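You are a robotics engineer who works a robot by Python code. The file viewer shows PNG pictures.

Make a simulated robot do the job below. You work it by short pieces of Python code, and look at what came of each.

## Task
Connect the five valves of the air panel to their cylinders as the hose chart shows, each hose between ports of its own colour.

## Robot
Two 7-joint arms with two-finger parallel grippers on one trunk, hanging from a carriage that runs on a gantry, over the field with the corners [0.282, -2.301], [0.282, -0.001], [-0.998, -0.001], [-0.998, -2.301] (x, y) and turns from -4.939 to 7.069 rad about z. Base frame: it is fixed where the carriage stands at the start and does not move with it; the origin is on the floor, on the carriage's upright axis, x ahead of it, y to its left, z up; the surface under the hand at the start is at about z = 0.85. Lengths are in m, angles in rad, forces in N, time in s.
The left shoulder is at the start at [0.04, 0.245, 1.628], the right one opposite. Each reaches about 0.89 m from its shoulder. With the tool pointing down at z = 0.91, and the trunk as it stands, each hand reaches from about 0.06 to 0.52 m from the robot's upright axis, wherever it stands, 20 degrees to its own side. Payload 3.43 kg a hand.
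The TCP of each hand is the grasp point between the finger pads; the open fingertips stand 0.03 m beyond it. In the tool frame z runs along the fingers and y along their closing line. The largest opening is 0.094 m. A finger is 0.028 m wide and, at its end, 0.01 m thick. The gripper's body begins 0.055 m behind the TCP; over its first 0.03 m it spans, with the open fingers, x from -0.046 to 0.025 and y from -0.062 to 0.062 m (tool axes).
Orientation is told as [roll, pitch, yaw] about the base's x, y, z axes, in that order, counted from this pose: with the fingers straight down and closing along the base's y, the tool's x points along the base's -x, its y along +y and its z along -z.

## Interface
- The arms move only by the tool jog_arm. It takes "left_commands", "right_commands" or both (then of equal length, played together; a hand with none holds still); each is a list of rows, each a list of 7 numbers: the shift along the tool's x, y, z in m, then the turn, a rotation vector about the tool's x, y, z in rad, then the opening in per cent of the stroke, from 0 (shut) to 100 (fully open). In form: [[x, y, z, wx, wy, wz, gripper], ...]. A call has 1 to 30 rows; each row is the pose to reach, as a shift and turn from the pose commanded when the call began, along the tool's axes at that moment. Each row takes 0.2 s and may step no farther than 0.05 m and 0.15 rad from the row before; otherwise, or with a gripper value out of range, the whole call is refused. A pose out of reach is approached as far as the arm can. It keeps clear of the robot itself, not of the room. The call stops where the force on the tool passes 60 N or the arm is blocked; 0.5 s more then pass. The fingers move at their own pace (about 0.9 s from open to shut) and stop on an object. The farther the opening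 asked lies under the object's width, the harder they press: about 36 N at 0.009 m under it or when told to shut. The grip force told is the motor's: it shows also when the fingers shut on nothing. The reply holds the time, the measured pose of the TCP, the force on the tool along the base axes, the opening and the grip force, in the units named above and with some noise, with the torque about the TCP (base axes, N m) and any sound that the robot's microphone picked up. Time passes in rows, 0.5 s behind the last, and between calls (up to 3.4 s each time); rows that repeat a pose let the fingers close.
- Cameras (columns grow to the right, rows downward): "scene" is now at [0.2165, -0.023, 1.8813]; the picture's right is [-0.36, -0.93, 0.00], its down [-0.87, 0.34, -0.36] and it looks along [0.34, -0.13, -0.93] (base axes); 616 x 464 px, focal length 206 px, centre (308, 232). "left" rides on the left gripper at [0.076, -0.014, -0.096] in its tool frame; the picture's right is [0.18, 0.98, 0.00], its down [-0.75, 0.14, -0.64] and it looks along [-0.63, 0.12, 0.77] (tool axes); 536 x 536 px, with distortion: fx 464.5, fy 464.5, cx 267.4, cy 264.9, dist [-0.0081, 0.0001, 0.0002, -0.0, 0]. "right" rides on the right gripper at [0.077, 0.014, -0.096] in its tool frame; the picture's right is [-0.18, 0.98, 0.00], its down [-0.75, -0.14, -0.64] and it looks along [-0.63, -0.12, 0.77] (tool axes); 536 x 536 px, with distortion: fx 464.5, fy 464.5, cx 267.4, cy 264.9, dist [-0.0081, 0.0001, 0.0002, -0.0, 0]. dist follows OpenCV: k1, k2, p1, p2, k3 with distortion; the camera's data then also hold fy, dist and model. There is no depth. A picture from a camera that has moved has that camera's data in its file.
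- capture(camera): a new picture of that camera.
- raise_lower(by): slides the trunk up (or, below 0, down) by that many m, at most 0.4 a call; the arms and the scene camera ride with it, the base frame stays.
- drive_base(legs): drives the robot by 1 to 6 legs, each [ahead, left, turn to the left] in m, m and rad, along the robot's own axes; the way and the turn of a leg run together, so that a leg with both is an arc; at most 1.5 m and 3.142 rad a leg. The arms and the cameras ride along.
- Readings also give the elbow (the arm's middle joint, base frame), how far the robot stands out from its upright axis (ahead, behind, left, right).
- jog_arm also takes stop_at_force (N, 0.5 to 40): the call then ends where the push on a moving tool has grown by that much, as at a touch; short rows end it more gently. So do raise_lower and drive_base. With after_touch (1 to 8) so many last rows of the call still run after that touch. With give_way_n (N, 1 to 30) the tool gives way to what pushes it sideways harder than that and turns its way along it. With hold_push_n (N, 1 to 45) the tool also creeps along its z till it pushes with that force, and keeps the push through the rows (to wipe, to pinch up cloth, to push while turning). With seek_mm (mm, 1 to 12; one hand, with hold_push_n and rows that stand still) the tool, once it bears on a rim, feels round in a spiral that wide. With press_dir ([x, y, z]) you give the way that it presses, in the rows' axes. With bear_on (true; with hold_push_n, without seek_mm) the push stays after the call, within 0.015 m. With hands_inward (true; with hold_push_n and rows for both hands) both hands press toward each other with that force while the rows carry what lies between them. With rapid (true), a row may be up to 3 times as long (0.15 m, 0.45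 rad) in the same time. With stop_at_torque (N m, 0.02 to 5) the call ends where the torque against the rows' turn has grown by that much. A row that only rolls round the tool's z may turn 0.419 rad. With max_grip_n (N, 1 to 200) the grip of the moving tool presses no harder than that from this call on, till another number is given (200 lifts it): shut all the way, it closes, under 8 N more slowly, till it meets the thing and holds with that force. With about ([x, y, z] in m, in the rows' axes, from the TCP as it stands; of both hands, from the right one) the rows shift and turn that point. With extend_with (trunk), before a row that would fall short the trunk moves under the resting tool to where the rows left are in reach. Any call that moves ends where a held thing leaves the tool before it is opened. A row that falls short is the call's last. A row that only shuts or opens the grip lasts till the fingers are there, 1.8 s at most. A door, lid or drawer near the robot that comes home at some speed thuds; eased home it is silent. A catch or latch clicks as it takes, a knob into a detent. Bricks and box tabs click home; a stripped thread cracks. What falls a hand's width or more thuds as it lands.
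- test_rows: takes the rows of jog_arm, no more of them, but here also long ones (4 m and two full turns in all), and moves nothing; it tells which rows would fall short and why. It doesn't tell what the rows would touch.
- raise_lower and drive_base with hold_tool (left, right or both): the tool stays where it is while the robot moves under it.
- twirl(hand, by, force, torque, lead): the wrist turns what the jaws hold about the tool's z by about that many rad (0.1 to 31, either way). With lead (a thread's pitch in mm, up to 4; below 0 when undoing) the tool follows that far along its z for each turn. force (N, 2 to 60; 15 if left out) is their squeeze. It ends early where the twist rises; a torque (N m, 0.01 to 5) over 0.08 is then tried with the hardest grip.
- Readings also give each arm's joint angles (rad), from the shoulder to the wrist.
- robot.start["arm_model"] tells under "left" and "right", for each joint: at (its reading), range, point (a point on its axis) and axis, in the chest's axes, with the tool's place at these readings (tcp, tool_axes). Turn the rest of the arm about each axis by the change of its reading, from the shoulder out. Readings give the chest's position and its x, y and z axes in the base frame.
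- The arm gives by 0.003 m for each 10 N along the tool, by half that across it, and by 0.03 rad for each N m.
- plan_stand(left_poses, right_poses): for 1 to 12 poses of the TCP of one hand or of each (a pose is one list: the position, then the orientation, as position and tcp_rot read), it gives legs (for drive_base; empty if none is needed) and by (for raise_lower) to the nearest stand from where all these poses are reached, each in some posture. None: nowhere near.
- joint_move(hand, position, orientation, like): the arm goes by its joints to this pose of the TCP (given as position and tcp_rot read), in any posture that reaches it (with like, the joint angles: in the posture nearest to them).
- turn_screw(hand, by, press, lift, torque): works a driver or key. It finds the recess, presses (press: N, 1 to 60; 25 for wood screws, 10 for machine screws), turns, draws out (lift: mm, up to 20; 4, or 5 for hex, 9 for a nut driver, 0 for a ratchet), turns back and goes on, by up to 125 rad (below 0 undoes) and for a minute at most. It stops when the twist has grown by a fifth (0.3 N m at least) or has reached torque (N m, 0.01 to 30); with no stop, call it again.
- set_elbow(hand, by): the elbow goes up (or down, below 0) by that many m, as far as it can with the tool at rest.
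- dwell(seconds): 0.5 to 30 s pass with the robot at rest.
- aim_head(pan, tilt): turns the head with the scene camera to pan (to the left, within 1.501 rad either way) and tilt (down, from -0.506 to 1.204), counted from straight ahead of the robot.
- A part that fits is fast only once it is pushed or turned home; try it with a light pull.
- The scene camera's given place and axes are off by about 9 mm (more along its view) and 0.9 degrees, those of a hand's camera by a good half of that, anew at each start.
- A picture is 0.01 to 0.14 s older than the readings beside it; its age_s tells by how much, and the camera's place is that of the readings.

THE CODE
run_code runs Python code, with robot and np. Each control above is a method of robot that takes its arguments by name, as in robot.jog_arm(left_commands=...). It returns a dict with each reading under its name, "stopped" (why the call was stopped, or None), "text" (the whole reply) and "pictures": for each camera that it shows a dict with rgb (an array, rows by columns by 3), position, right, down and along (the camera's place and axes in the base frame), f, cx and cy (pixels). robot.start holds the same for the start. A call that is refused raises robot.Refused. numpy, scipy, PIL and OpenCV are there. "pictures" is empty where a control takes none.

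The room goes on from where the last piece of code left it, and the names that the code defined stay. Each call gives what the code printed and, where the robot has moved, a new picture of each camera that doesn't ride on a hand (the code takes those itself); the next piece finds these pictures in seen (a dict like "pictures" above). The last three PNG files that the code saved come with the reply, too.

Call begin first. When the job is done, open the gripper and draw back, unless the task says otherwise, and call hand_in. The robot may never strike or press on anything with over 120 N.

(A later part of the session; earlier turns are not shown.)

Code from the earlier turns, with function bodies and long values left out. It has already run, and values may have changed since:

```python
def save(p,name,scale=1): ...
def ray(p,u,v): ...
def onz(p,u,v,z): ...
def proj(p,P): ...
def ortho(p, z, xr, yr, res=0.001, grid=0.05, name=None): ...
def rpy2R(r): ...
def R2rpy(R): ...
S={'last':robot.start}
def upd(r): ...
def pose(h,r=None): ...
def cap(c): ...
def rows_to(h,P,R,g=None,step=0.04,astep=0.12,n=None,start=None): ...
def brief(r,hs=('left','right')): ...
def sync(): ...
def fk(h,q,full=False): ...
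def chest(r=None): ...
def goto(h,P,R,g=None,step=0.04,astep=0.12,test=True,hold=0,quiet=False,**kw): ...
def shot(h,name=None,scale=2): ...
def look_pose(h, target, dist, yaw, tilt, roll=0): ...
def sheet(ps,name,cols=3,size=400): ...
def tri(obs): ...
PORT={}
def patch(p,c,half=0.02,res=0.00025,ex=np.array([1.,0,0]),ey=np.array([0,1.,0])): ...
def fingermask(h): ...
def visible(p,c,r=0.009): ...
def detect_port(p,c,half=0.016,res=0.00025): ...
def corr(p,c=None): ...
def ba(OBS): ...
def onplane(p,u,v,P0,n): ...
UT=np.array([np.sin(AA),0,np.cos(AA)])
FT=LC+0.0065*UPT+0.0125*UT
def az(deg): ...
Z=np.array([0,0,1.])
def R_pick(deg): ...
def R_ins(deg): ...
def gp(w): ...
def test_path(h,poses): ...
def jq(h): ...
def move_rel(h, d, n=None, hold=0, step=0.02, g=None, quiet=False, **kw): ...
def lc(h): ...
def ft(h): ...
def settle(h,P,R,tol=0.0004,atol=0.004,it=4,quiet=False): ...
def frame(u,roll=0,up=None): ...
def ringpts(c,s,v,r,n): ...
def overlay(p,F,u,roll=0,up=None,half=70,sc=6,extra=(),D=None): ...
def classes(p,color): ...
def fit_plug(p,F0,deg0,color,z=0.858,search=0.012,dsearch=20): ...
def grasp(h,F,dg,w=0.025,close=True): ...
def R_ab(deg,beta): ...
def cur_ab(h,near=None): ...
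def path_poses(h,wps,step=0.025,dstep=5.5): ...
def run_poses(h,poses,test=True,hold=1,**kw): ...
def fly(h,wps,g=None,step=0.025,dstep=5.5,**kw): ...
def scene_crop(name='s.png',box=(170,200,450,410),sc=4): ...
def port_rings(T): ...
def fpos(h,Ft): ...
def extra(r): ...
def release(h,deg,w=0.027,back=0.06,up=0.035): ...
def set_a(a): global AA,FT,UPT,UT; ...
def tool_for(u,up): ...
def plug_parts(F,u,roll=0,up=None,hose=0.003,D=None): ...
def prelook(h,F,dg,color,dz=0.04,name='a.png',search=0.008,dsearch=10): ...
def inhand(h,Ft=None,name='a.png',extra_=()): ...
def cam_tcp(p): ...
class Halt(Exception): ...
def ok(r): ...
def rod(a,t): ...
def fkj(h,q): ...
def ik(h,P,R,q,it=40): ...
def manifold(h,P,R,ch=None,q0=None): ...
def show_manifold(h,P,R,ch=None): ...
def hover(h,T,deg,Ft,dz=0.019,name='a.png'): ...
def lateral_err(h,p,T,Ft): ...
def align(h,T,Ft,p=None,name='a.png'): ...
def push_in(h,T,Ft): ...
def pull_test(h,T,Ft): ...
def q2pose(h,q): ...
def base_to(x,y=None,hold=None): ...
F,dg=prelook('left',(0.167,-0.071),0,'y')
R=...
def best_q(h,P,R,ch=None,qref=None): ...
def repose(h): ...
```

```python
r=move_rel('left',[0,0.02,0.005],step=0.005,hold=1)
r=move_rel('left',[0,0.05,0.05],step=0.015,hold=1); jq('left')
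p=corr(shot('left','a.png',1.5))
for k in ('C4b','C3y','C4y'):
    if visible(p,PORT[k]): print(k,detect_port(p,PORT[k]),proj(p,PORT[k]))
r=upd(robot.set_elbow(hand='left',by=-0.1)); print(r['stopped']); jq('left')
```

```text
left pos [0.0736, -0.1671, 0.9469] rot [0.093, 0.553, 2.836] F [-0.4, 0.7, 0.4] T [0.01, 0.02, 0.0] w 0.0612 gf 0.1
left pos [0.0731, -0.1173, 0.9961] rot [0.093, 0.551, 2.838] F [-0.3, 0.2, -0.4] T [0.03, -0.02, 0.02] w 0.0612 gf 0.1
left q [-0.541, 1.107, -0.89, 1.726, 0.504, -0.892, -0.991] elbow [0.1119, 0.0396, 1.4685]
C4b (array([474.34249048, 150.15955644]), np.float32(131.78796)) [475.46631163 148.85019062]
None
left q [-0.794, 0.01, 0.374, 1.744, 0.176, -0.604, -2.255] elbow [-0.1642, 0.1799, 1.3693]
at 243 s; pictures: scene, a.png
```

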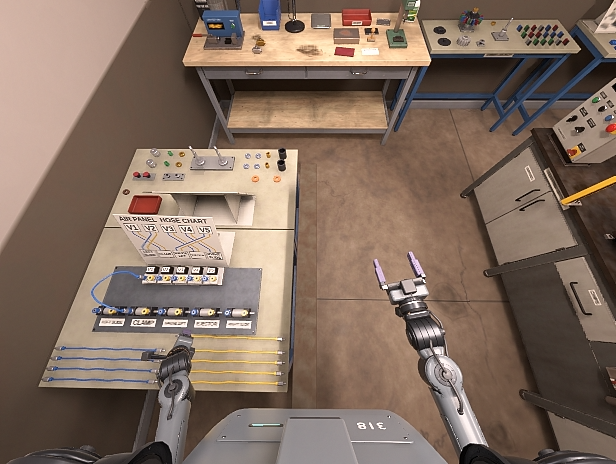

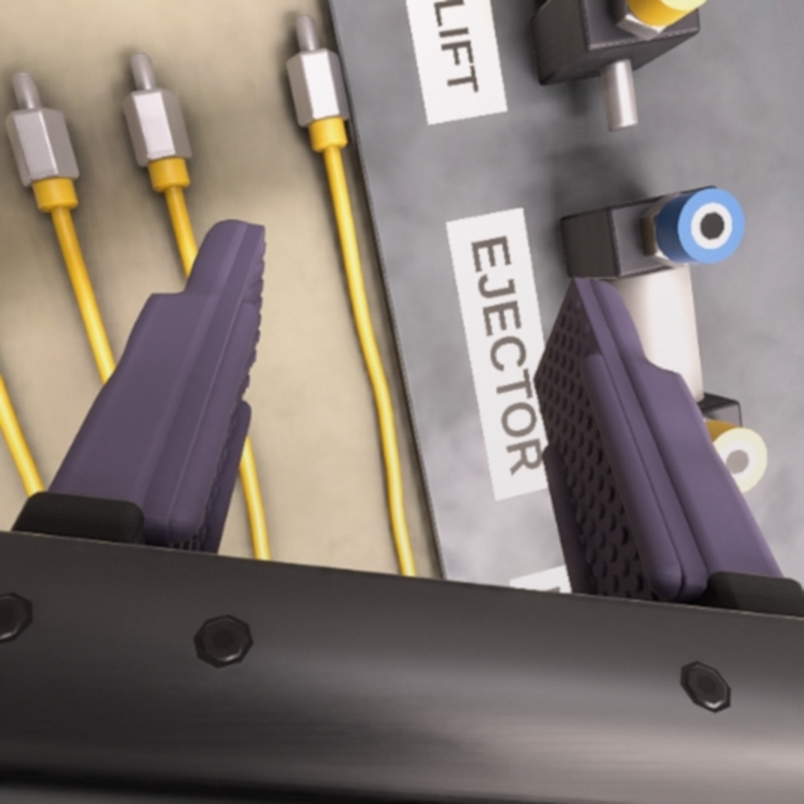

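```python
ok(goto('left',[0.10,-0.07,0.99],R_ab(0,20),quiet=True))
F,dg=prelook('left',F,dg,'y',name='b.png')
ok(grasp('left',F,dg,0.026))
p=inhand('left')
ok(fly('left',[((F[0],F[1],0.89),dg,0),((F[0],F[1],0.93),dg+20,40)],step=0.015,dstep=4)); jq('left')
p=inhand('left',name='c.png')
```

```text
left pos [0.1391, -0.072, 0.9207] rot [-0.01, 0.966, 3.142] F [0.4, 0.7, 0.0] T [0.01, 0.02, 0.01] w 0.0612 gf 0.0
fit [ 0.168  -0.0708  0.858 ] 0.5 -7.1
left q [-0.414, 0.012, 0.321, 1.047, 0.803, -0.222, -2.217] elbow [-0.1619, 0.0714, 1.3086]
settle 2 [ 1.2  0.4 -0.1] [-0.002  0.003  0.001]
left pos [0.1402, -0.0717, 0.8803] rot [0.008, 0.957, -3.128] F [-0.4, -0.3, 0.0] T [0.0, -0.02, -0.04] w 0.0261 gf 0.1
lc [ 0.1567 -0.0717  0.8516] err [ 0.9 -0.7  0.4]
left pos [0.1402, -0.0717, 0.8805] rot [-0.008, 0.958, -3.141] F [0.6, 0.3, 0.0] T [-0.01, -0.04, -0.01] w 0.017 gf 35.9
left pos [0.1593, -0.0732, 0.9634] rot [0.002, 0.263, -2.782] F [0.7, 0.0, -0.5] T [-0.01, 0.01, 0.01] w 0.017 gf 36.6
left q [-0.389, -0.054, 0.951, 1.47, -0.122, -1.047, -2.018] elbow [-0.1678, 0.0726, 1.3046]
at 255 s; pictures: scene, b.png, a.png, c.png
```

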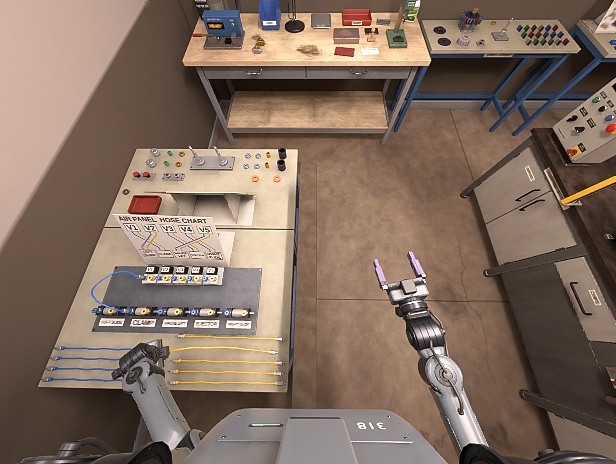

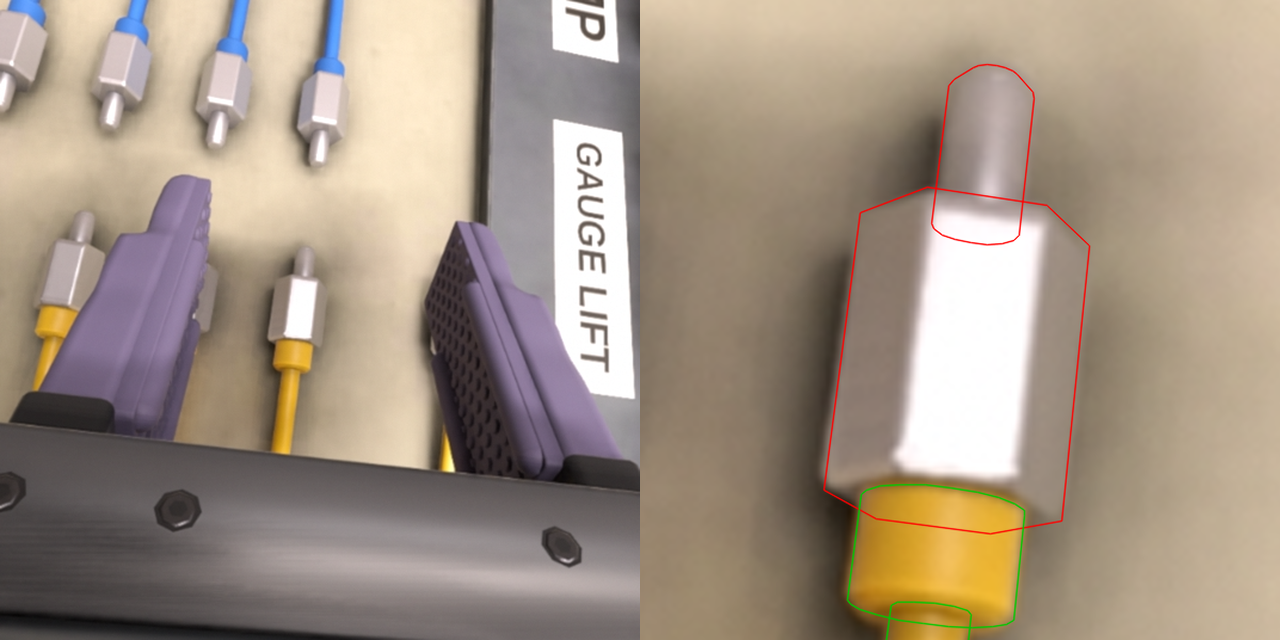

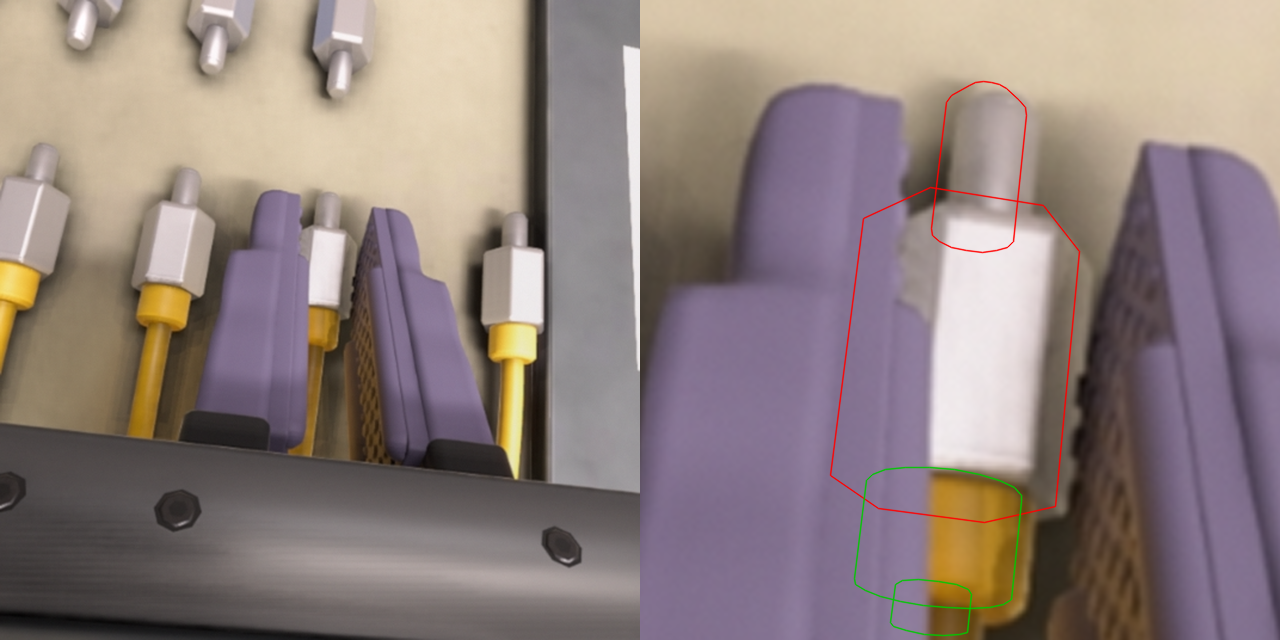

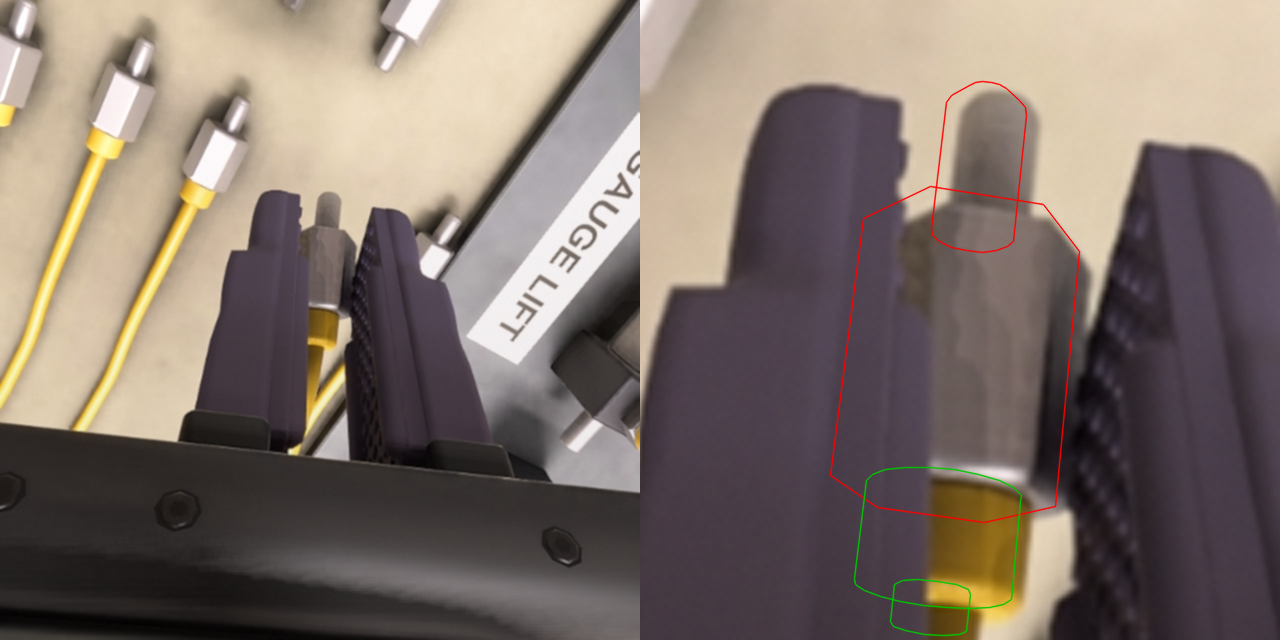

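```python
FH=FT+np.array([0,0.0008,0])-0.0005*UT; T=PORT['C2y']
ok(fly('left',[((0.18,-0.072,0.97),15,50)],step=0.015,dstep=4))
base_to(-0.19,-0.005); brief(S['last'],('left',))
base_to(0.0,-0.005,hold='left'); jq('left')
scene_crop(box=(130,200,410,410),name='b.png')
ok(fly('left',[((0.33,-0.16,0.985),65,80),(T+0.04*Z,85,90)],step=0.015,dstep=4)); jq('left')
p=hover('left',T,85,FH); scene_crop(box=(130,200,410,410))
```

```text
left pos [0.1784, -0.0731, 1.0066] rot [0.002, 0.08, -2.875] F [-0.4, 0.9, -0.4] T [-0.02, -0.02, 0.0] w 0.017 gf 36.1
base [-0.192, -0.0087, -1.56] None
left pos [0.4082, -0.0738, 1.0074] rot [0.001, 0.082, -2.872] F [0.1, 0.8, -0.8] T [0.0, 0.02, -0.01] w 0.017 gf 36.3
base [-0.1229, -0.0045, -1.555] None
left q [-0.288, -0.211, 1.244, 1.67, -0.565, -1.264, -2.009] elbow [0.0807, 0.0444, 1.2999]
left pos [0.3072, -0.2074, 0.9942] rot [0.0, -0.607, -1.656] F [0.8, 0.1, -0.1] T [-0.01, 0.0, 0.0] w 0.017 gf 35.8
left q [-0.576, -0.04, 0.738, 1.607, -0.794, -0.417, -0.077] elbow [0.128, 0.1254, 1.329]
settle 1 [-0.2 -0.5  0.5] [ 0.003 -0.    -0.003]
at 268 s; pictures: scene, b.png, a.png, s.png
```

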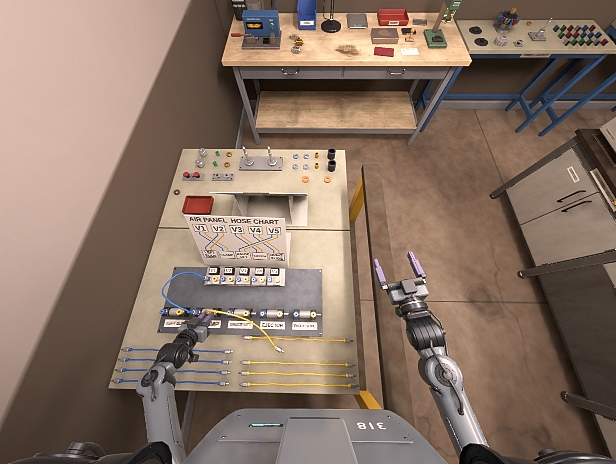

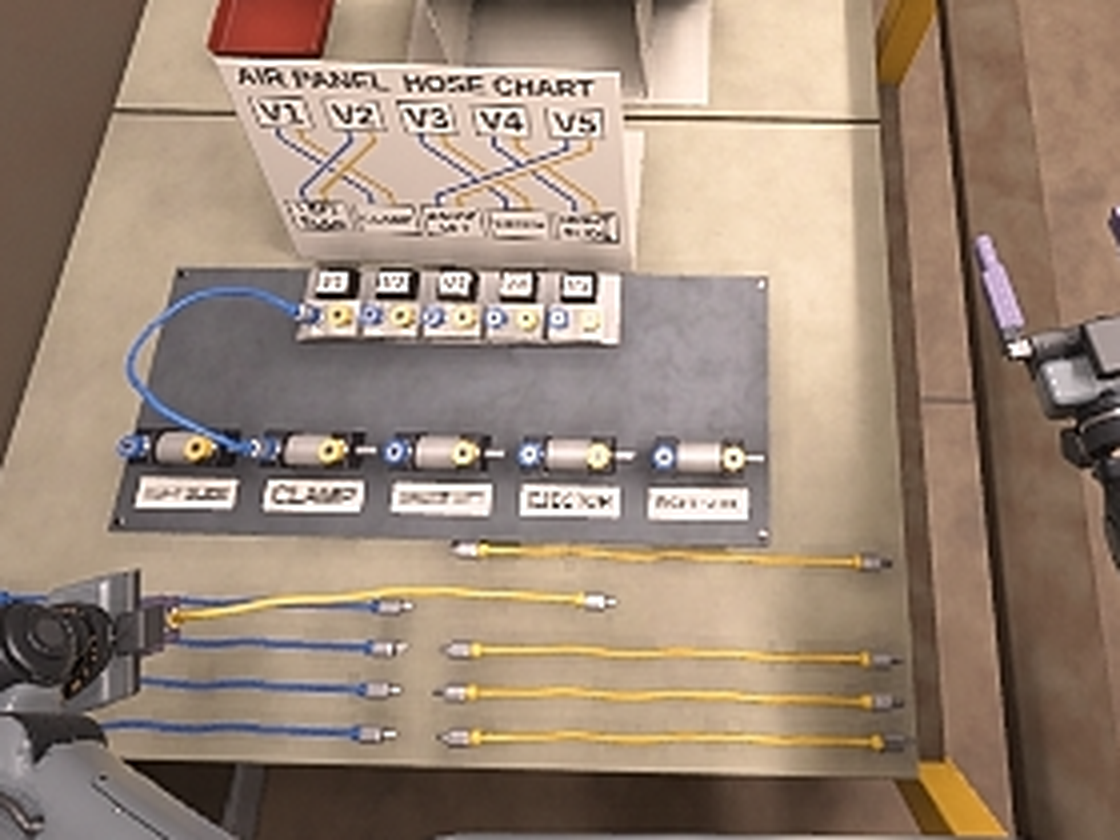

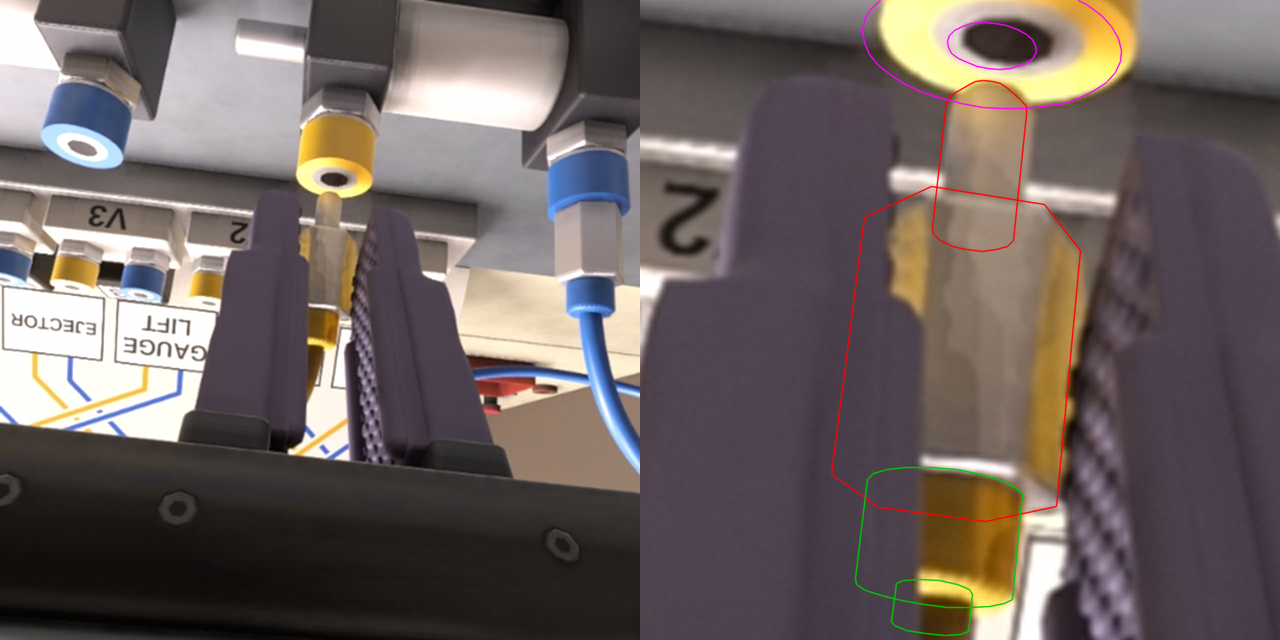

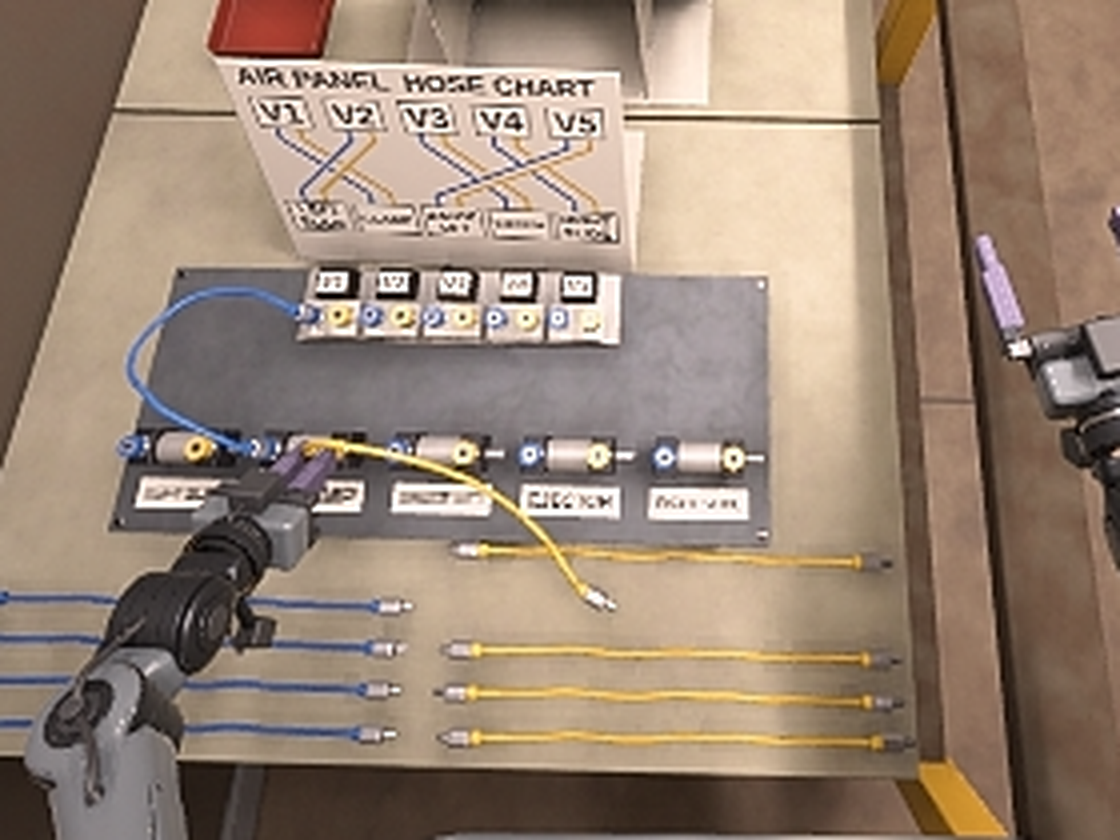

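```python
def insert(h,T,Ft,deg,p=None,back=0.06,up=0.035,w=0.027):
    p=align(h,T,Ft,p)
    sn=push_in(h,T,Ft); print('snap',sn)
    held=pull_test(h,T,Ft) if sn else False; print('held',held)
    inhand(h,Ft,'a.png',port_rings(T))
    if not held: raise Halt('not seated')
    ok(release(h,deg,w=w,back=back,up=up)); shot(h,'b.png',1.5)
insert('left',T,FH,85,p)
scene_crop(box=(130,200,410,410))
```

```text
lat vis 1.2 (score 124, px off [ 4.2 -1.1]) pic -0.2 tcp 0.2 | depth pic -0.3 tcp 0.4 | z 19.4
lat vis 0.0 (score 117, px off [2.7 2.9]) pic -1.0 tcp -0.3 | depth pic -0.1 tcp 0.3 | z 18.4
first stop [-1.7 -0.2  6.4] [-0.1, 0.8, -0.4]
   [-1.6 -0.4  6.4] [-0.8, 0.0, 3.0] [-0.04, -0.01, 0.04]
   [-1.8 -0.3  6.4] [-1.7, 1.2, 6.1] [-0.06, 0.05, 0.0]
   [0.  0.4 5.6] [-1.7, 3.2, 10.2] [-0.06, 0.1, -0.07]
   [0.  0.4 5.4] [-2.3, 3.8, 11.7] [-0.13, 0.08, -0.08]
   [-1.   0.1  3.5] [-2.8, 4.7, 13.9] [-0.16, 0.12, -0.04]
   [-0.9  0.1  3.1] [-4.4, 2.9, 14.6] [-0.2, 0.15, -0.08]
  > heard: snap
   [-0.1  0.4  1.2] [-2.2, 2.8, 12.3] [-0.17, 0.07, -0.05]
   [0.  0.4 0.8] [-3.7, 3.4, 15.1] [-0.17, 0.12, -0.1]
   [0.7 0.5 0.1] [-4.2, 4.3, 16.8] [-0.29, 0.13, -0.07]
snap True
pull -6.2 [0.7 0.5 0.2]
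eased [-1.4, 0.6, -3.9]
held True
left pos [0.3132, -0.1465, 0.9888] rot [-0.009, -0.609, -1.658] F [0.2, 0.4, 0.9] T [-0.02, 0.01, -0.01] w 0.027 gf 0.1
at 287 s; pictures: scene, a.png, b.png, s.png
```

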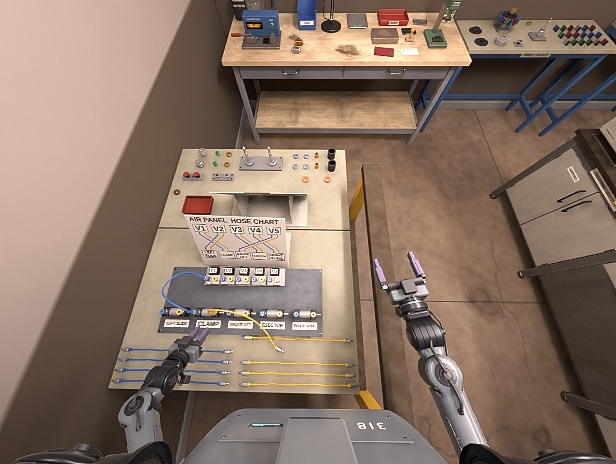

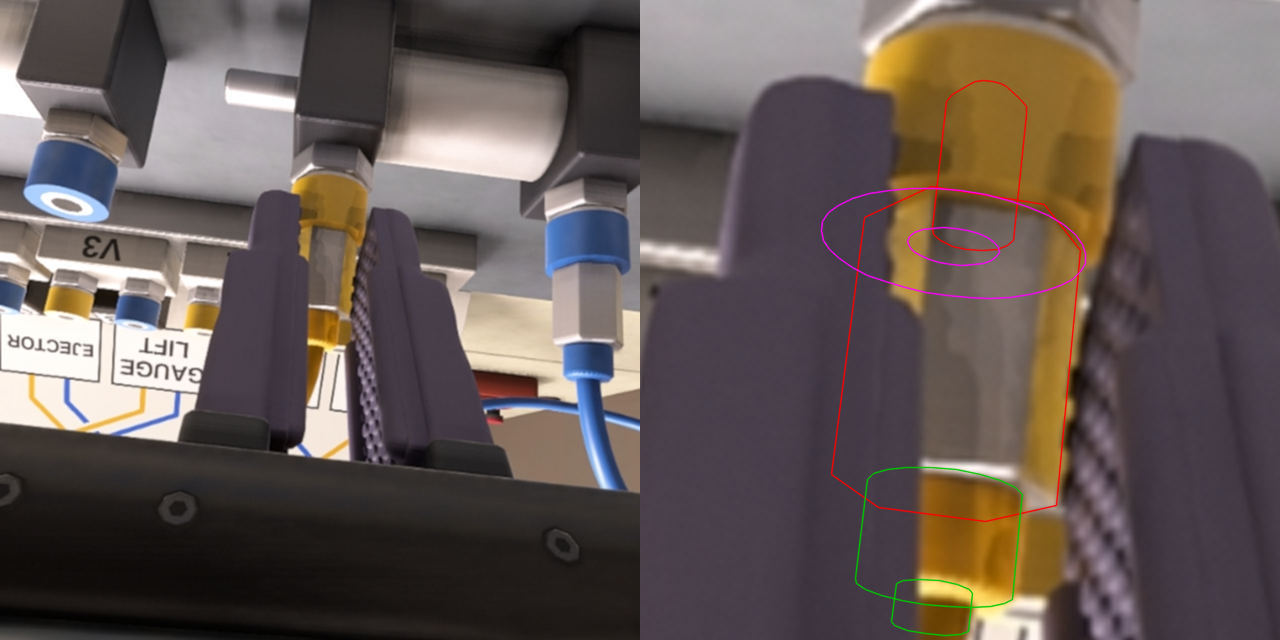

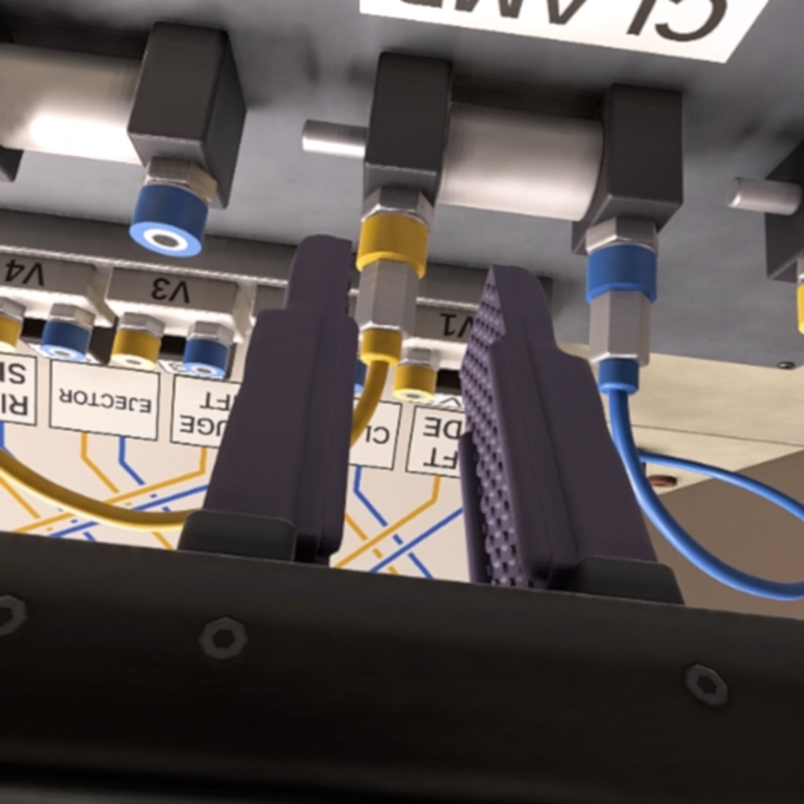

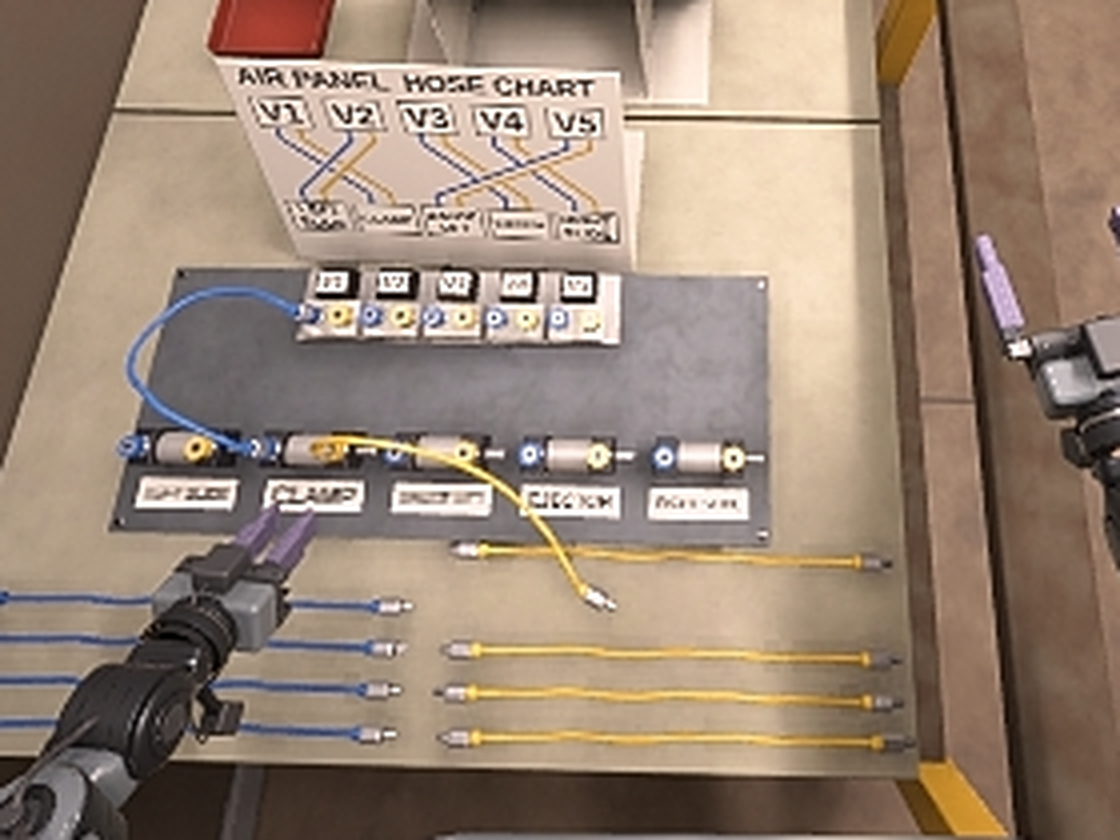

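```python
def scene_pt(u,v,box=(130,200,410,410),sc=4,z=0.858):
    return onz(S['scene'],box[0]+(u+0.5)/sc-0.5,box[1]+(v+0.5)/sc-0.5,z)
def scene_plug(tip,junc,**kw):
    a=scene_pt(*tip,**kw)+SB; b=scene_pt(*junc,**kw)+SB; d=a-b; dg=np.degrees(np.arctan2(d[1],d[0])); F=(a+b)/2+az(dg)*0.0085
    print('scene plug',F.round(3),round(dg)); return F,dg
SB=np.array([0.2165,-0.0711,0.858])-scene_pt(411,606); print(SB, np.array([0.181,-0.034,0.858])-scene_pt(437,649))
F,dg=scene_plug((617,607),(582,591)); dg%=360
set_a(45)
ok(fly('left',[((0.27,-0.10,1.02),100,55),((0.08,-0.08,1.0),140,30)],g=65)); jq('left')
F,dg=prelook('left',F,dg,'y',dz=0.05,search=0.012,dsearch=20)
```

```text
[ 1.18036713e-02 -1.01264951e-02 -1.11022302e-16] [ 1.00790293e-02 -1.26643744e-02 -1.11022302e-16]
scene plug [ 0.005 -0.078  0.858] 160
left pos [0.0892, -0.088, 1.035] rot [0.004, 0.259, -0.694] F [0.1, 0.2, -0.8] T [-0.02, -0.02, 0.02] w 0.0609 gf 0.1
left q [-0.569, 0.705, -0.407, 2.004, -0.998, -0.895, 2.491] elbow [0.3312, 0.0819, 1.3868]
left pos [0.0287, -0.0884, 0.9321] rot [-0.003, 0.784, -0.362] F [-0.3, 0.5, 0.3] T [0.0, -0.03, 0.0] w 0.0609 gf 0.0
fit [ 0.0094 -0.0785  0.858 ] 156.3 -5.9
left q [-0.346, 0.447, -0.377, 1.285, -1.101, -0.29, 2.356] elbow [0.2558, 0.04, 1.3228]
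at 295 s; pictures: scene, a.png
```

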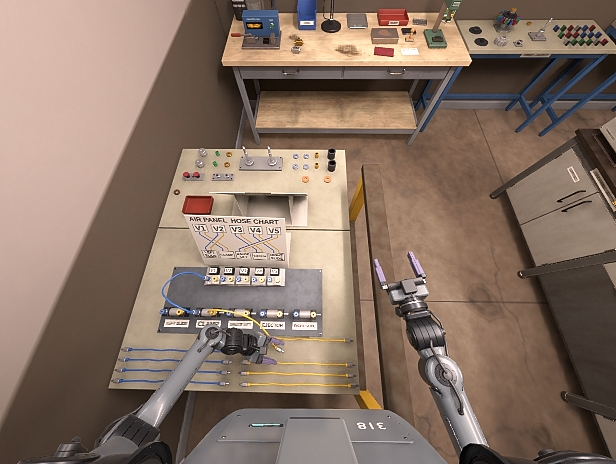

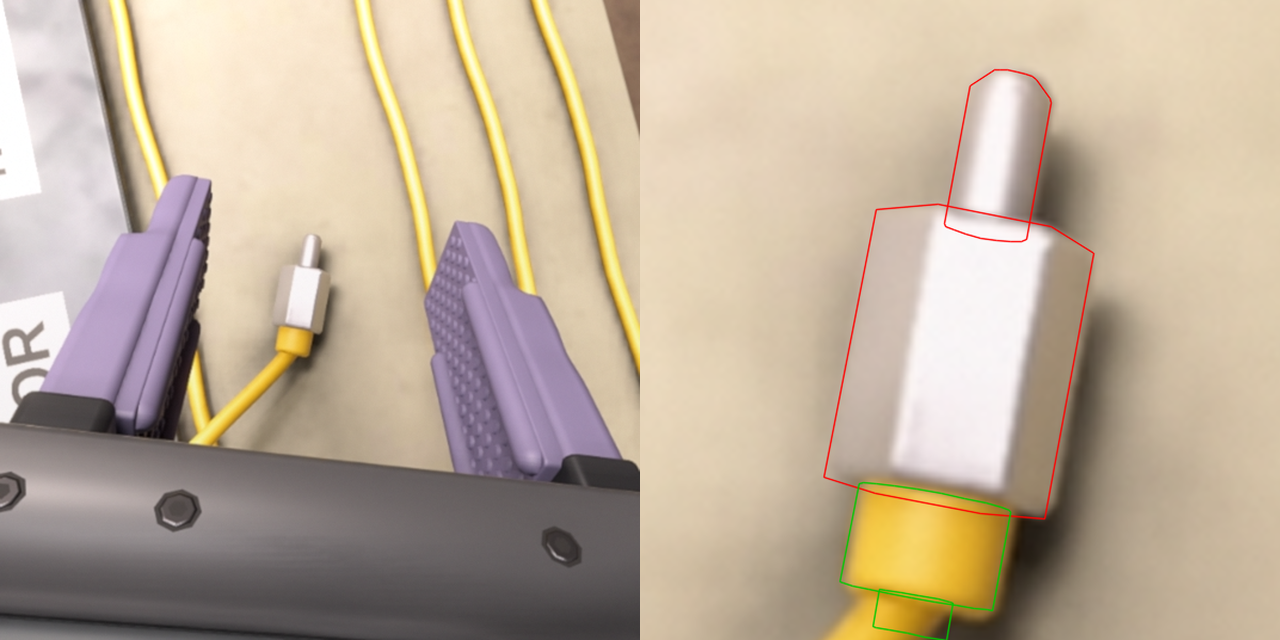

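```python
ok(grasp('left',F,dg,0.030))
FH=FT+np.array([0,0.0008,0])-0.0005*UT; T=PORT['V1y']
p=inhand('left',FH,'b.png')
ok(fly('left',[((F[0],F[1],0.90),dg,0),((0.05,-0.11,0.99),160,35),((0.13,-0.24,1.03),170,65),((0.22,-0.34,1.02),190,80),(T+0.05*Z,195,90)],step=0.02,dstep=4)); jq('left')
p=hover('left',T,195,FH); scene_crop(box=(130,200,410,410))
```

```text
settle 2 [-0.4 -1.9 -0.5] [ 0.007  0.001 -0.003]
left pos [0.0351, -0.0885, 0.882] rot [0.009, 0.792, -0.41] F [-0.3, -0.1, 0.1] T [-0.04, 0.0, 0.01] w 0.03 gf 0.0
lc [ 0.0246 -0.0837  0.851 ] err [ 0.4  1.1 -0.3]
left pos [0.0351, -0.0886, 0.8821] rot [0.009, 0.791, -0.411] F [-0.6, 0.2, 0.2] T [0.01, 0.01, -0.01] w 0.0168 gf 36.1
left pos [0.3016, -0.3761, 1.0032] rot [-0.008, -0.78, 0.271] F [0.4, -0.9, 0.1] T [-0.04, 0.03, 0.01] w 0.0168 gf 36.1
left q [0.216, 0.518, -0.677, 1.178, -0.318, -1.607, 2.637] elbow [0.2733, -0.1269, 1.3328]
settle 0 [-0.5 -0.1  0.7] [-0.    -0.008  0.001]
at 310 s; pictures: scene, b.png, a.png, s.png
```

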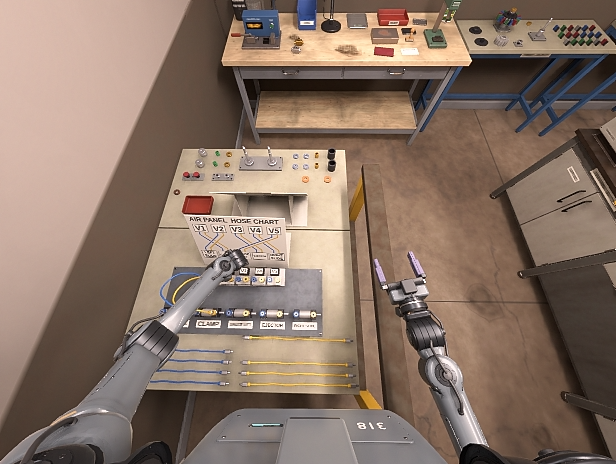

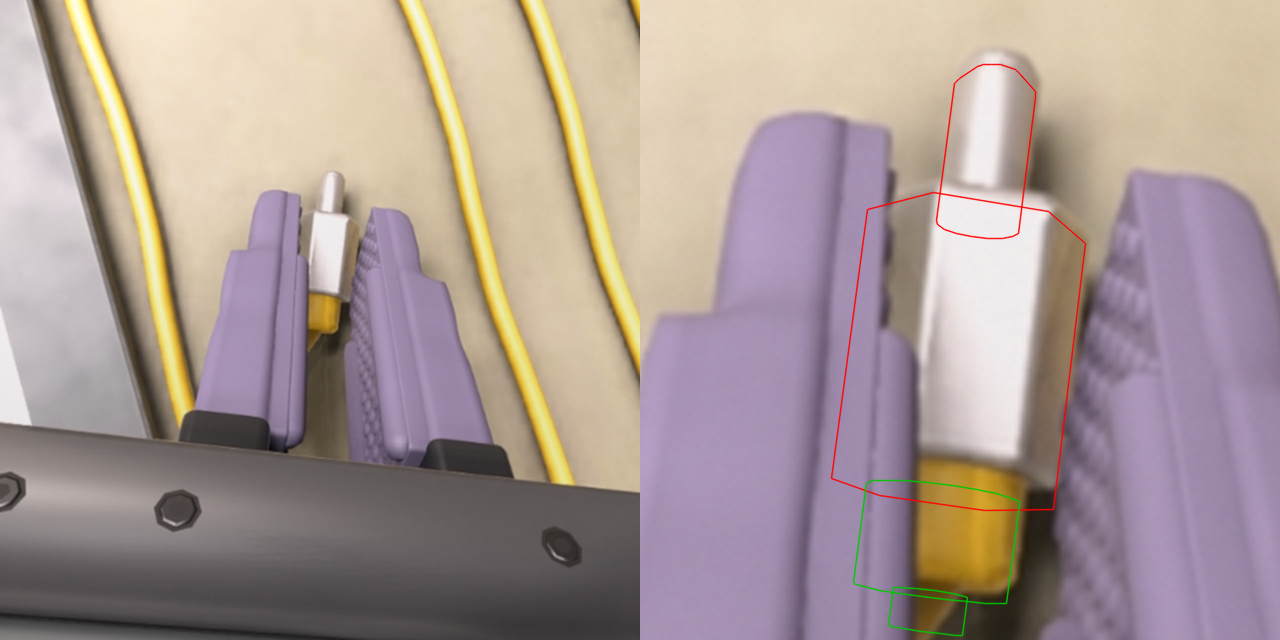

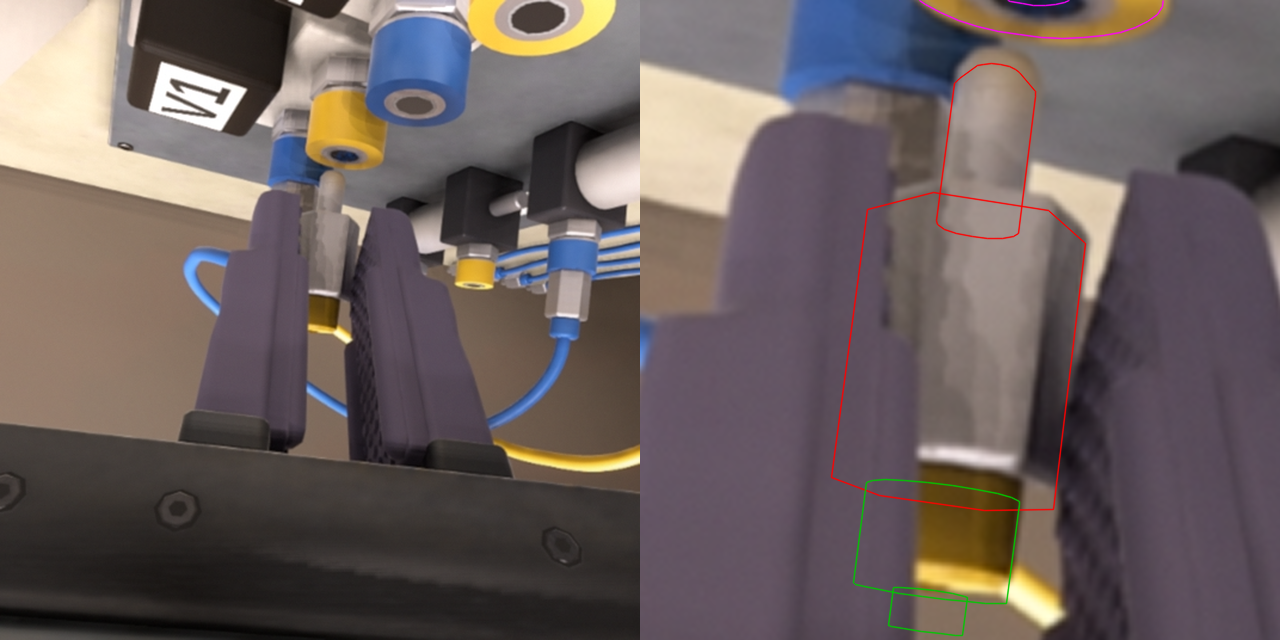

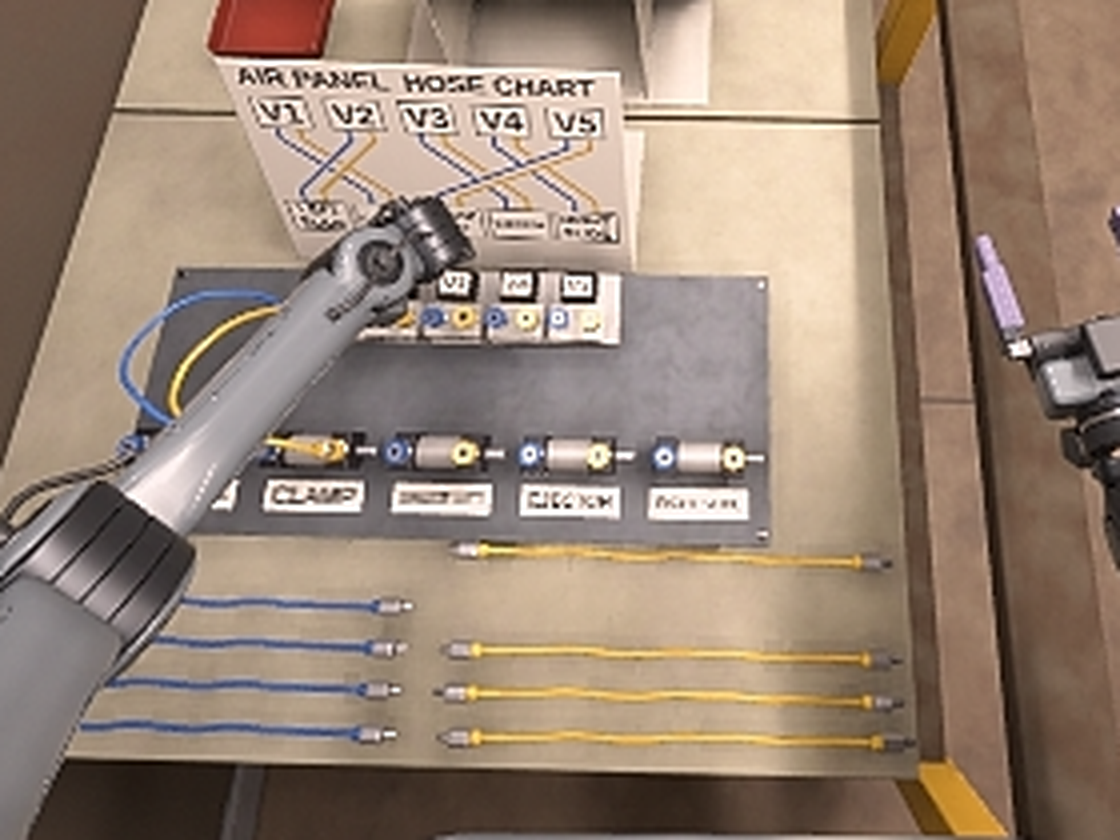

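```python
FH=FH+0.0013*UT
insert('left',T,FH,195,None,back=0.04,up=0.055)
ok(fly('left',[((0.22,-0.33,1.04),170,70),((0.2,-0.15,1.04),110,55)],g=65)); jq('left')
scene_crop(box=(130,200,410,410))
```

```text
lat vis 2.5 (score 52, px off [1.9 2.8]) pic 1.7 tcp 0.0 | depth pic 0.6 tcp -0.3 | z 18.6
lat vis -0.6 (score 59, px off [2.4 1.8]) pic -1.4 tcp -3.3 | depth pic -1.0 tcp -0.4 | z 18.5
first stop [-1.3  1.8  7.9] [1.2, -2.3, -1.3]
   [-1.2  1.6  7.9] [-0.5, -1.4, 2.0] [-0.06, -0.05, -0.06]
   [-1.3  1.7  7.7] [-0.7, 0.2, 8.3] [0.11, -0.17, -0.02]
   [-2.1  0.8  6.3] [-2.7, 0.0, 11.2] [0.09, -0.19, 0.02]
   [-2.5  0.9  6.3] [-1.5, 1.1, 13.0] [0.16, -0.26, 0.03]
   [-2.5  0.8  5.9] [-1.1, 2.4, 14.8] [0.16, -0.3, 0.05]
  > heard: snap
   [-1.4  1.   2.4] [-1.5, 0.7, 11.6] [0.14, -0.23, 0.03]
   [-1.4  1.2  0.7] [-0.3, 0.3, 11.4] [0.1, -0.25, 0.01]
   [-1.4  1.3  0.6] [-1.5, 2.5, 14.9] [0.19, -0.31, 0.07]
   [-1.4  1.2  0.5] [-2.0, 2.7, 17.9] [0.15, -0.4, 0.11]
snap True
pull -6.3 [-1.   0.9 -0.9]
eased [0.6, -2.4, 0.1]
held True
left pos [0.2598, -0.3871, 1.0091] rot [0.002, -0.79, 0.258] F [-0.1, 0.2, 0.3] T [0.01, -0.01, -0.04] w 0.0269 gf 0.1
left pos [0.1983, -0.1454, 1.0774] rot [0.005, -0.174, -1.218] F [-0.8, -0.7, 0.4] T [0.0, 0.0, 0.01] w 0.0611 gf 0.0
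left q [-0.545, 1.208, -0.698, 2.192, -0.188, -0.948, 1.772] elbow [0.4315, 0.017, 1.4965]
at 332 s; pictures: scene, a.png, b.png, s.png
```

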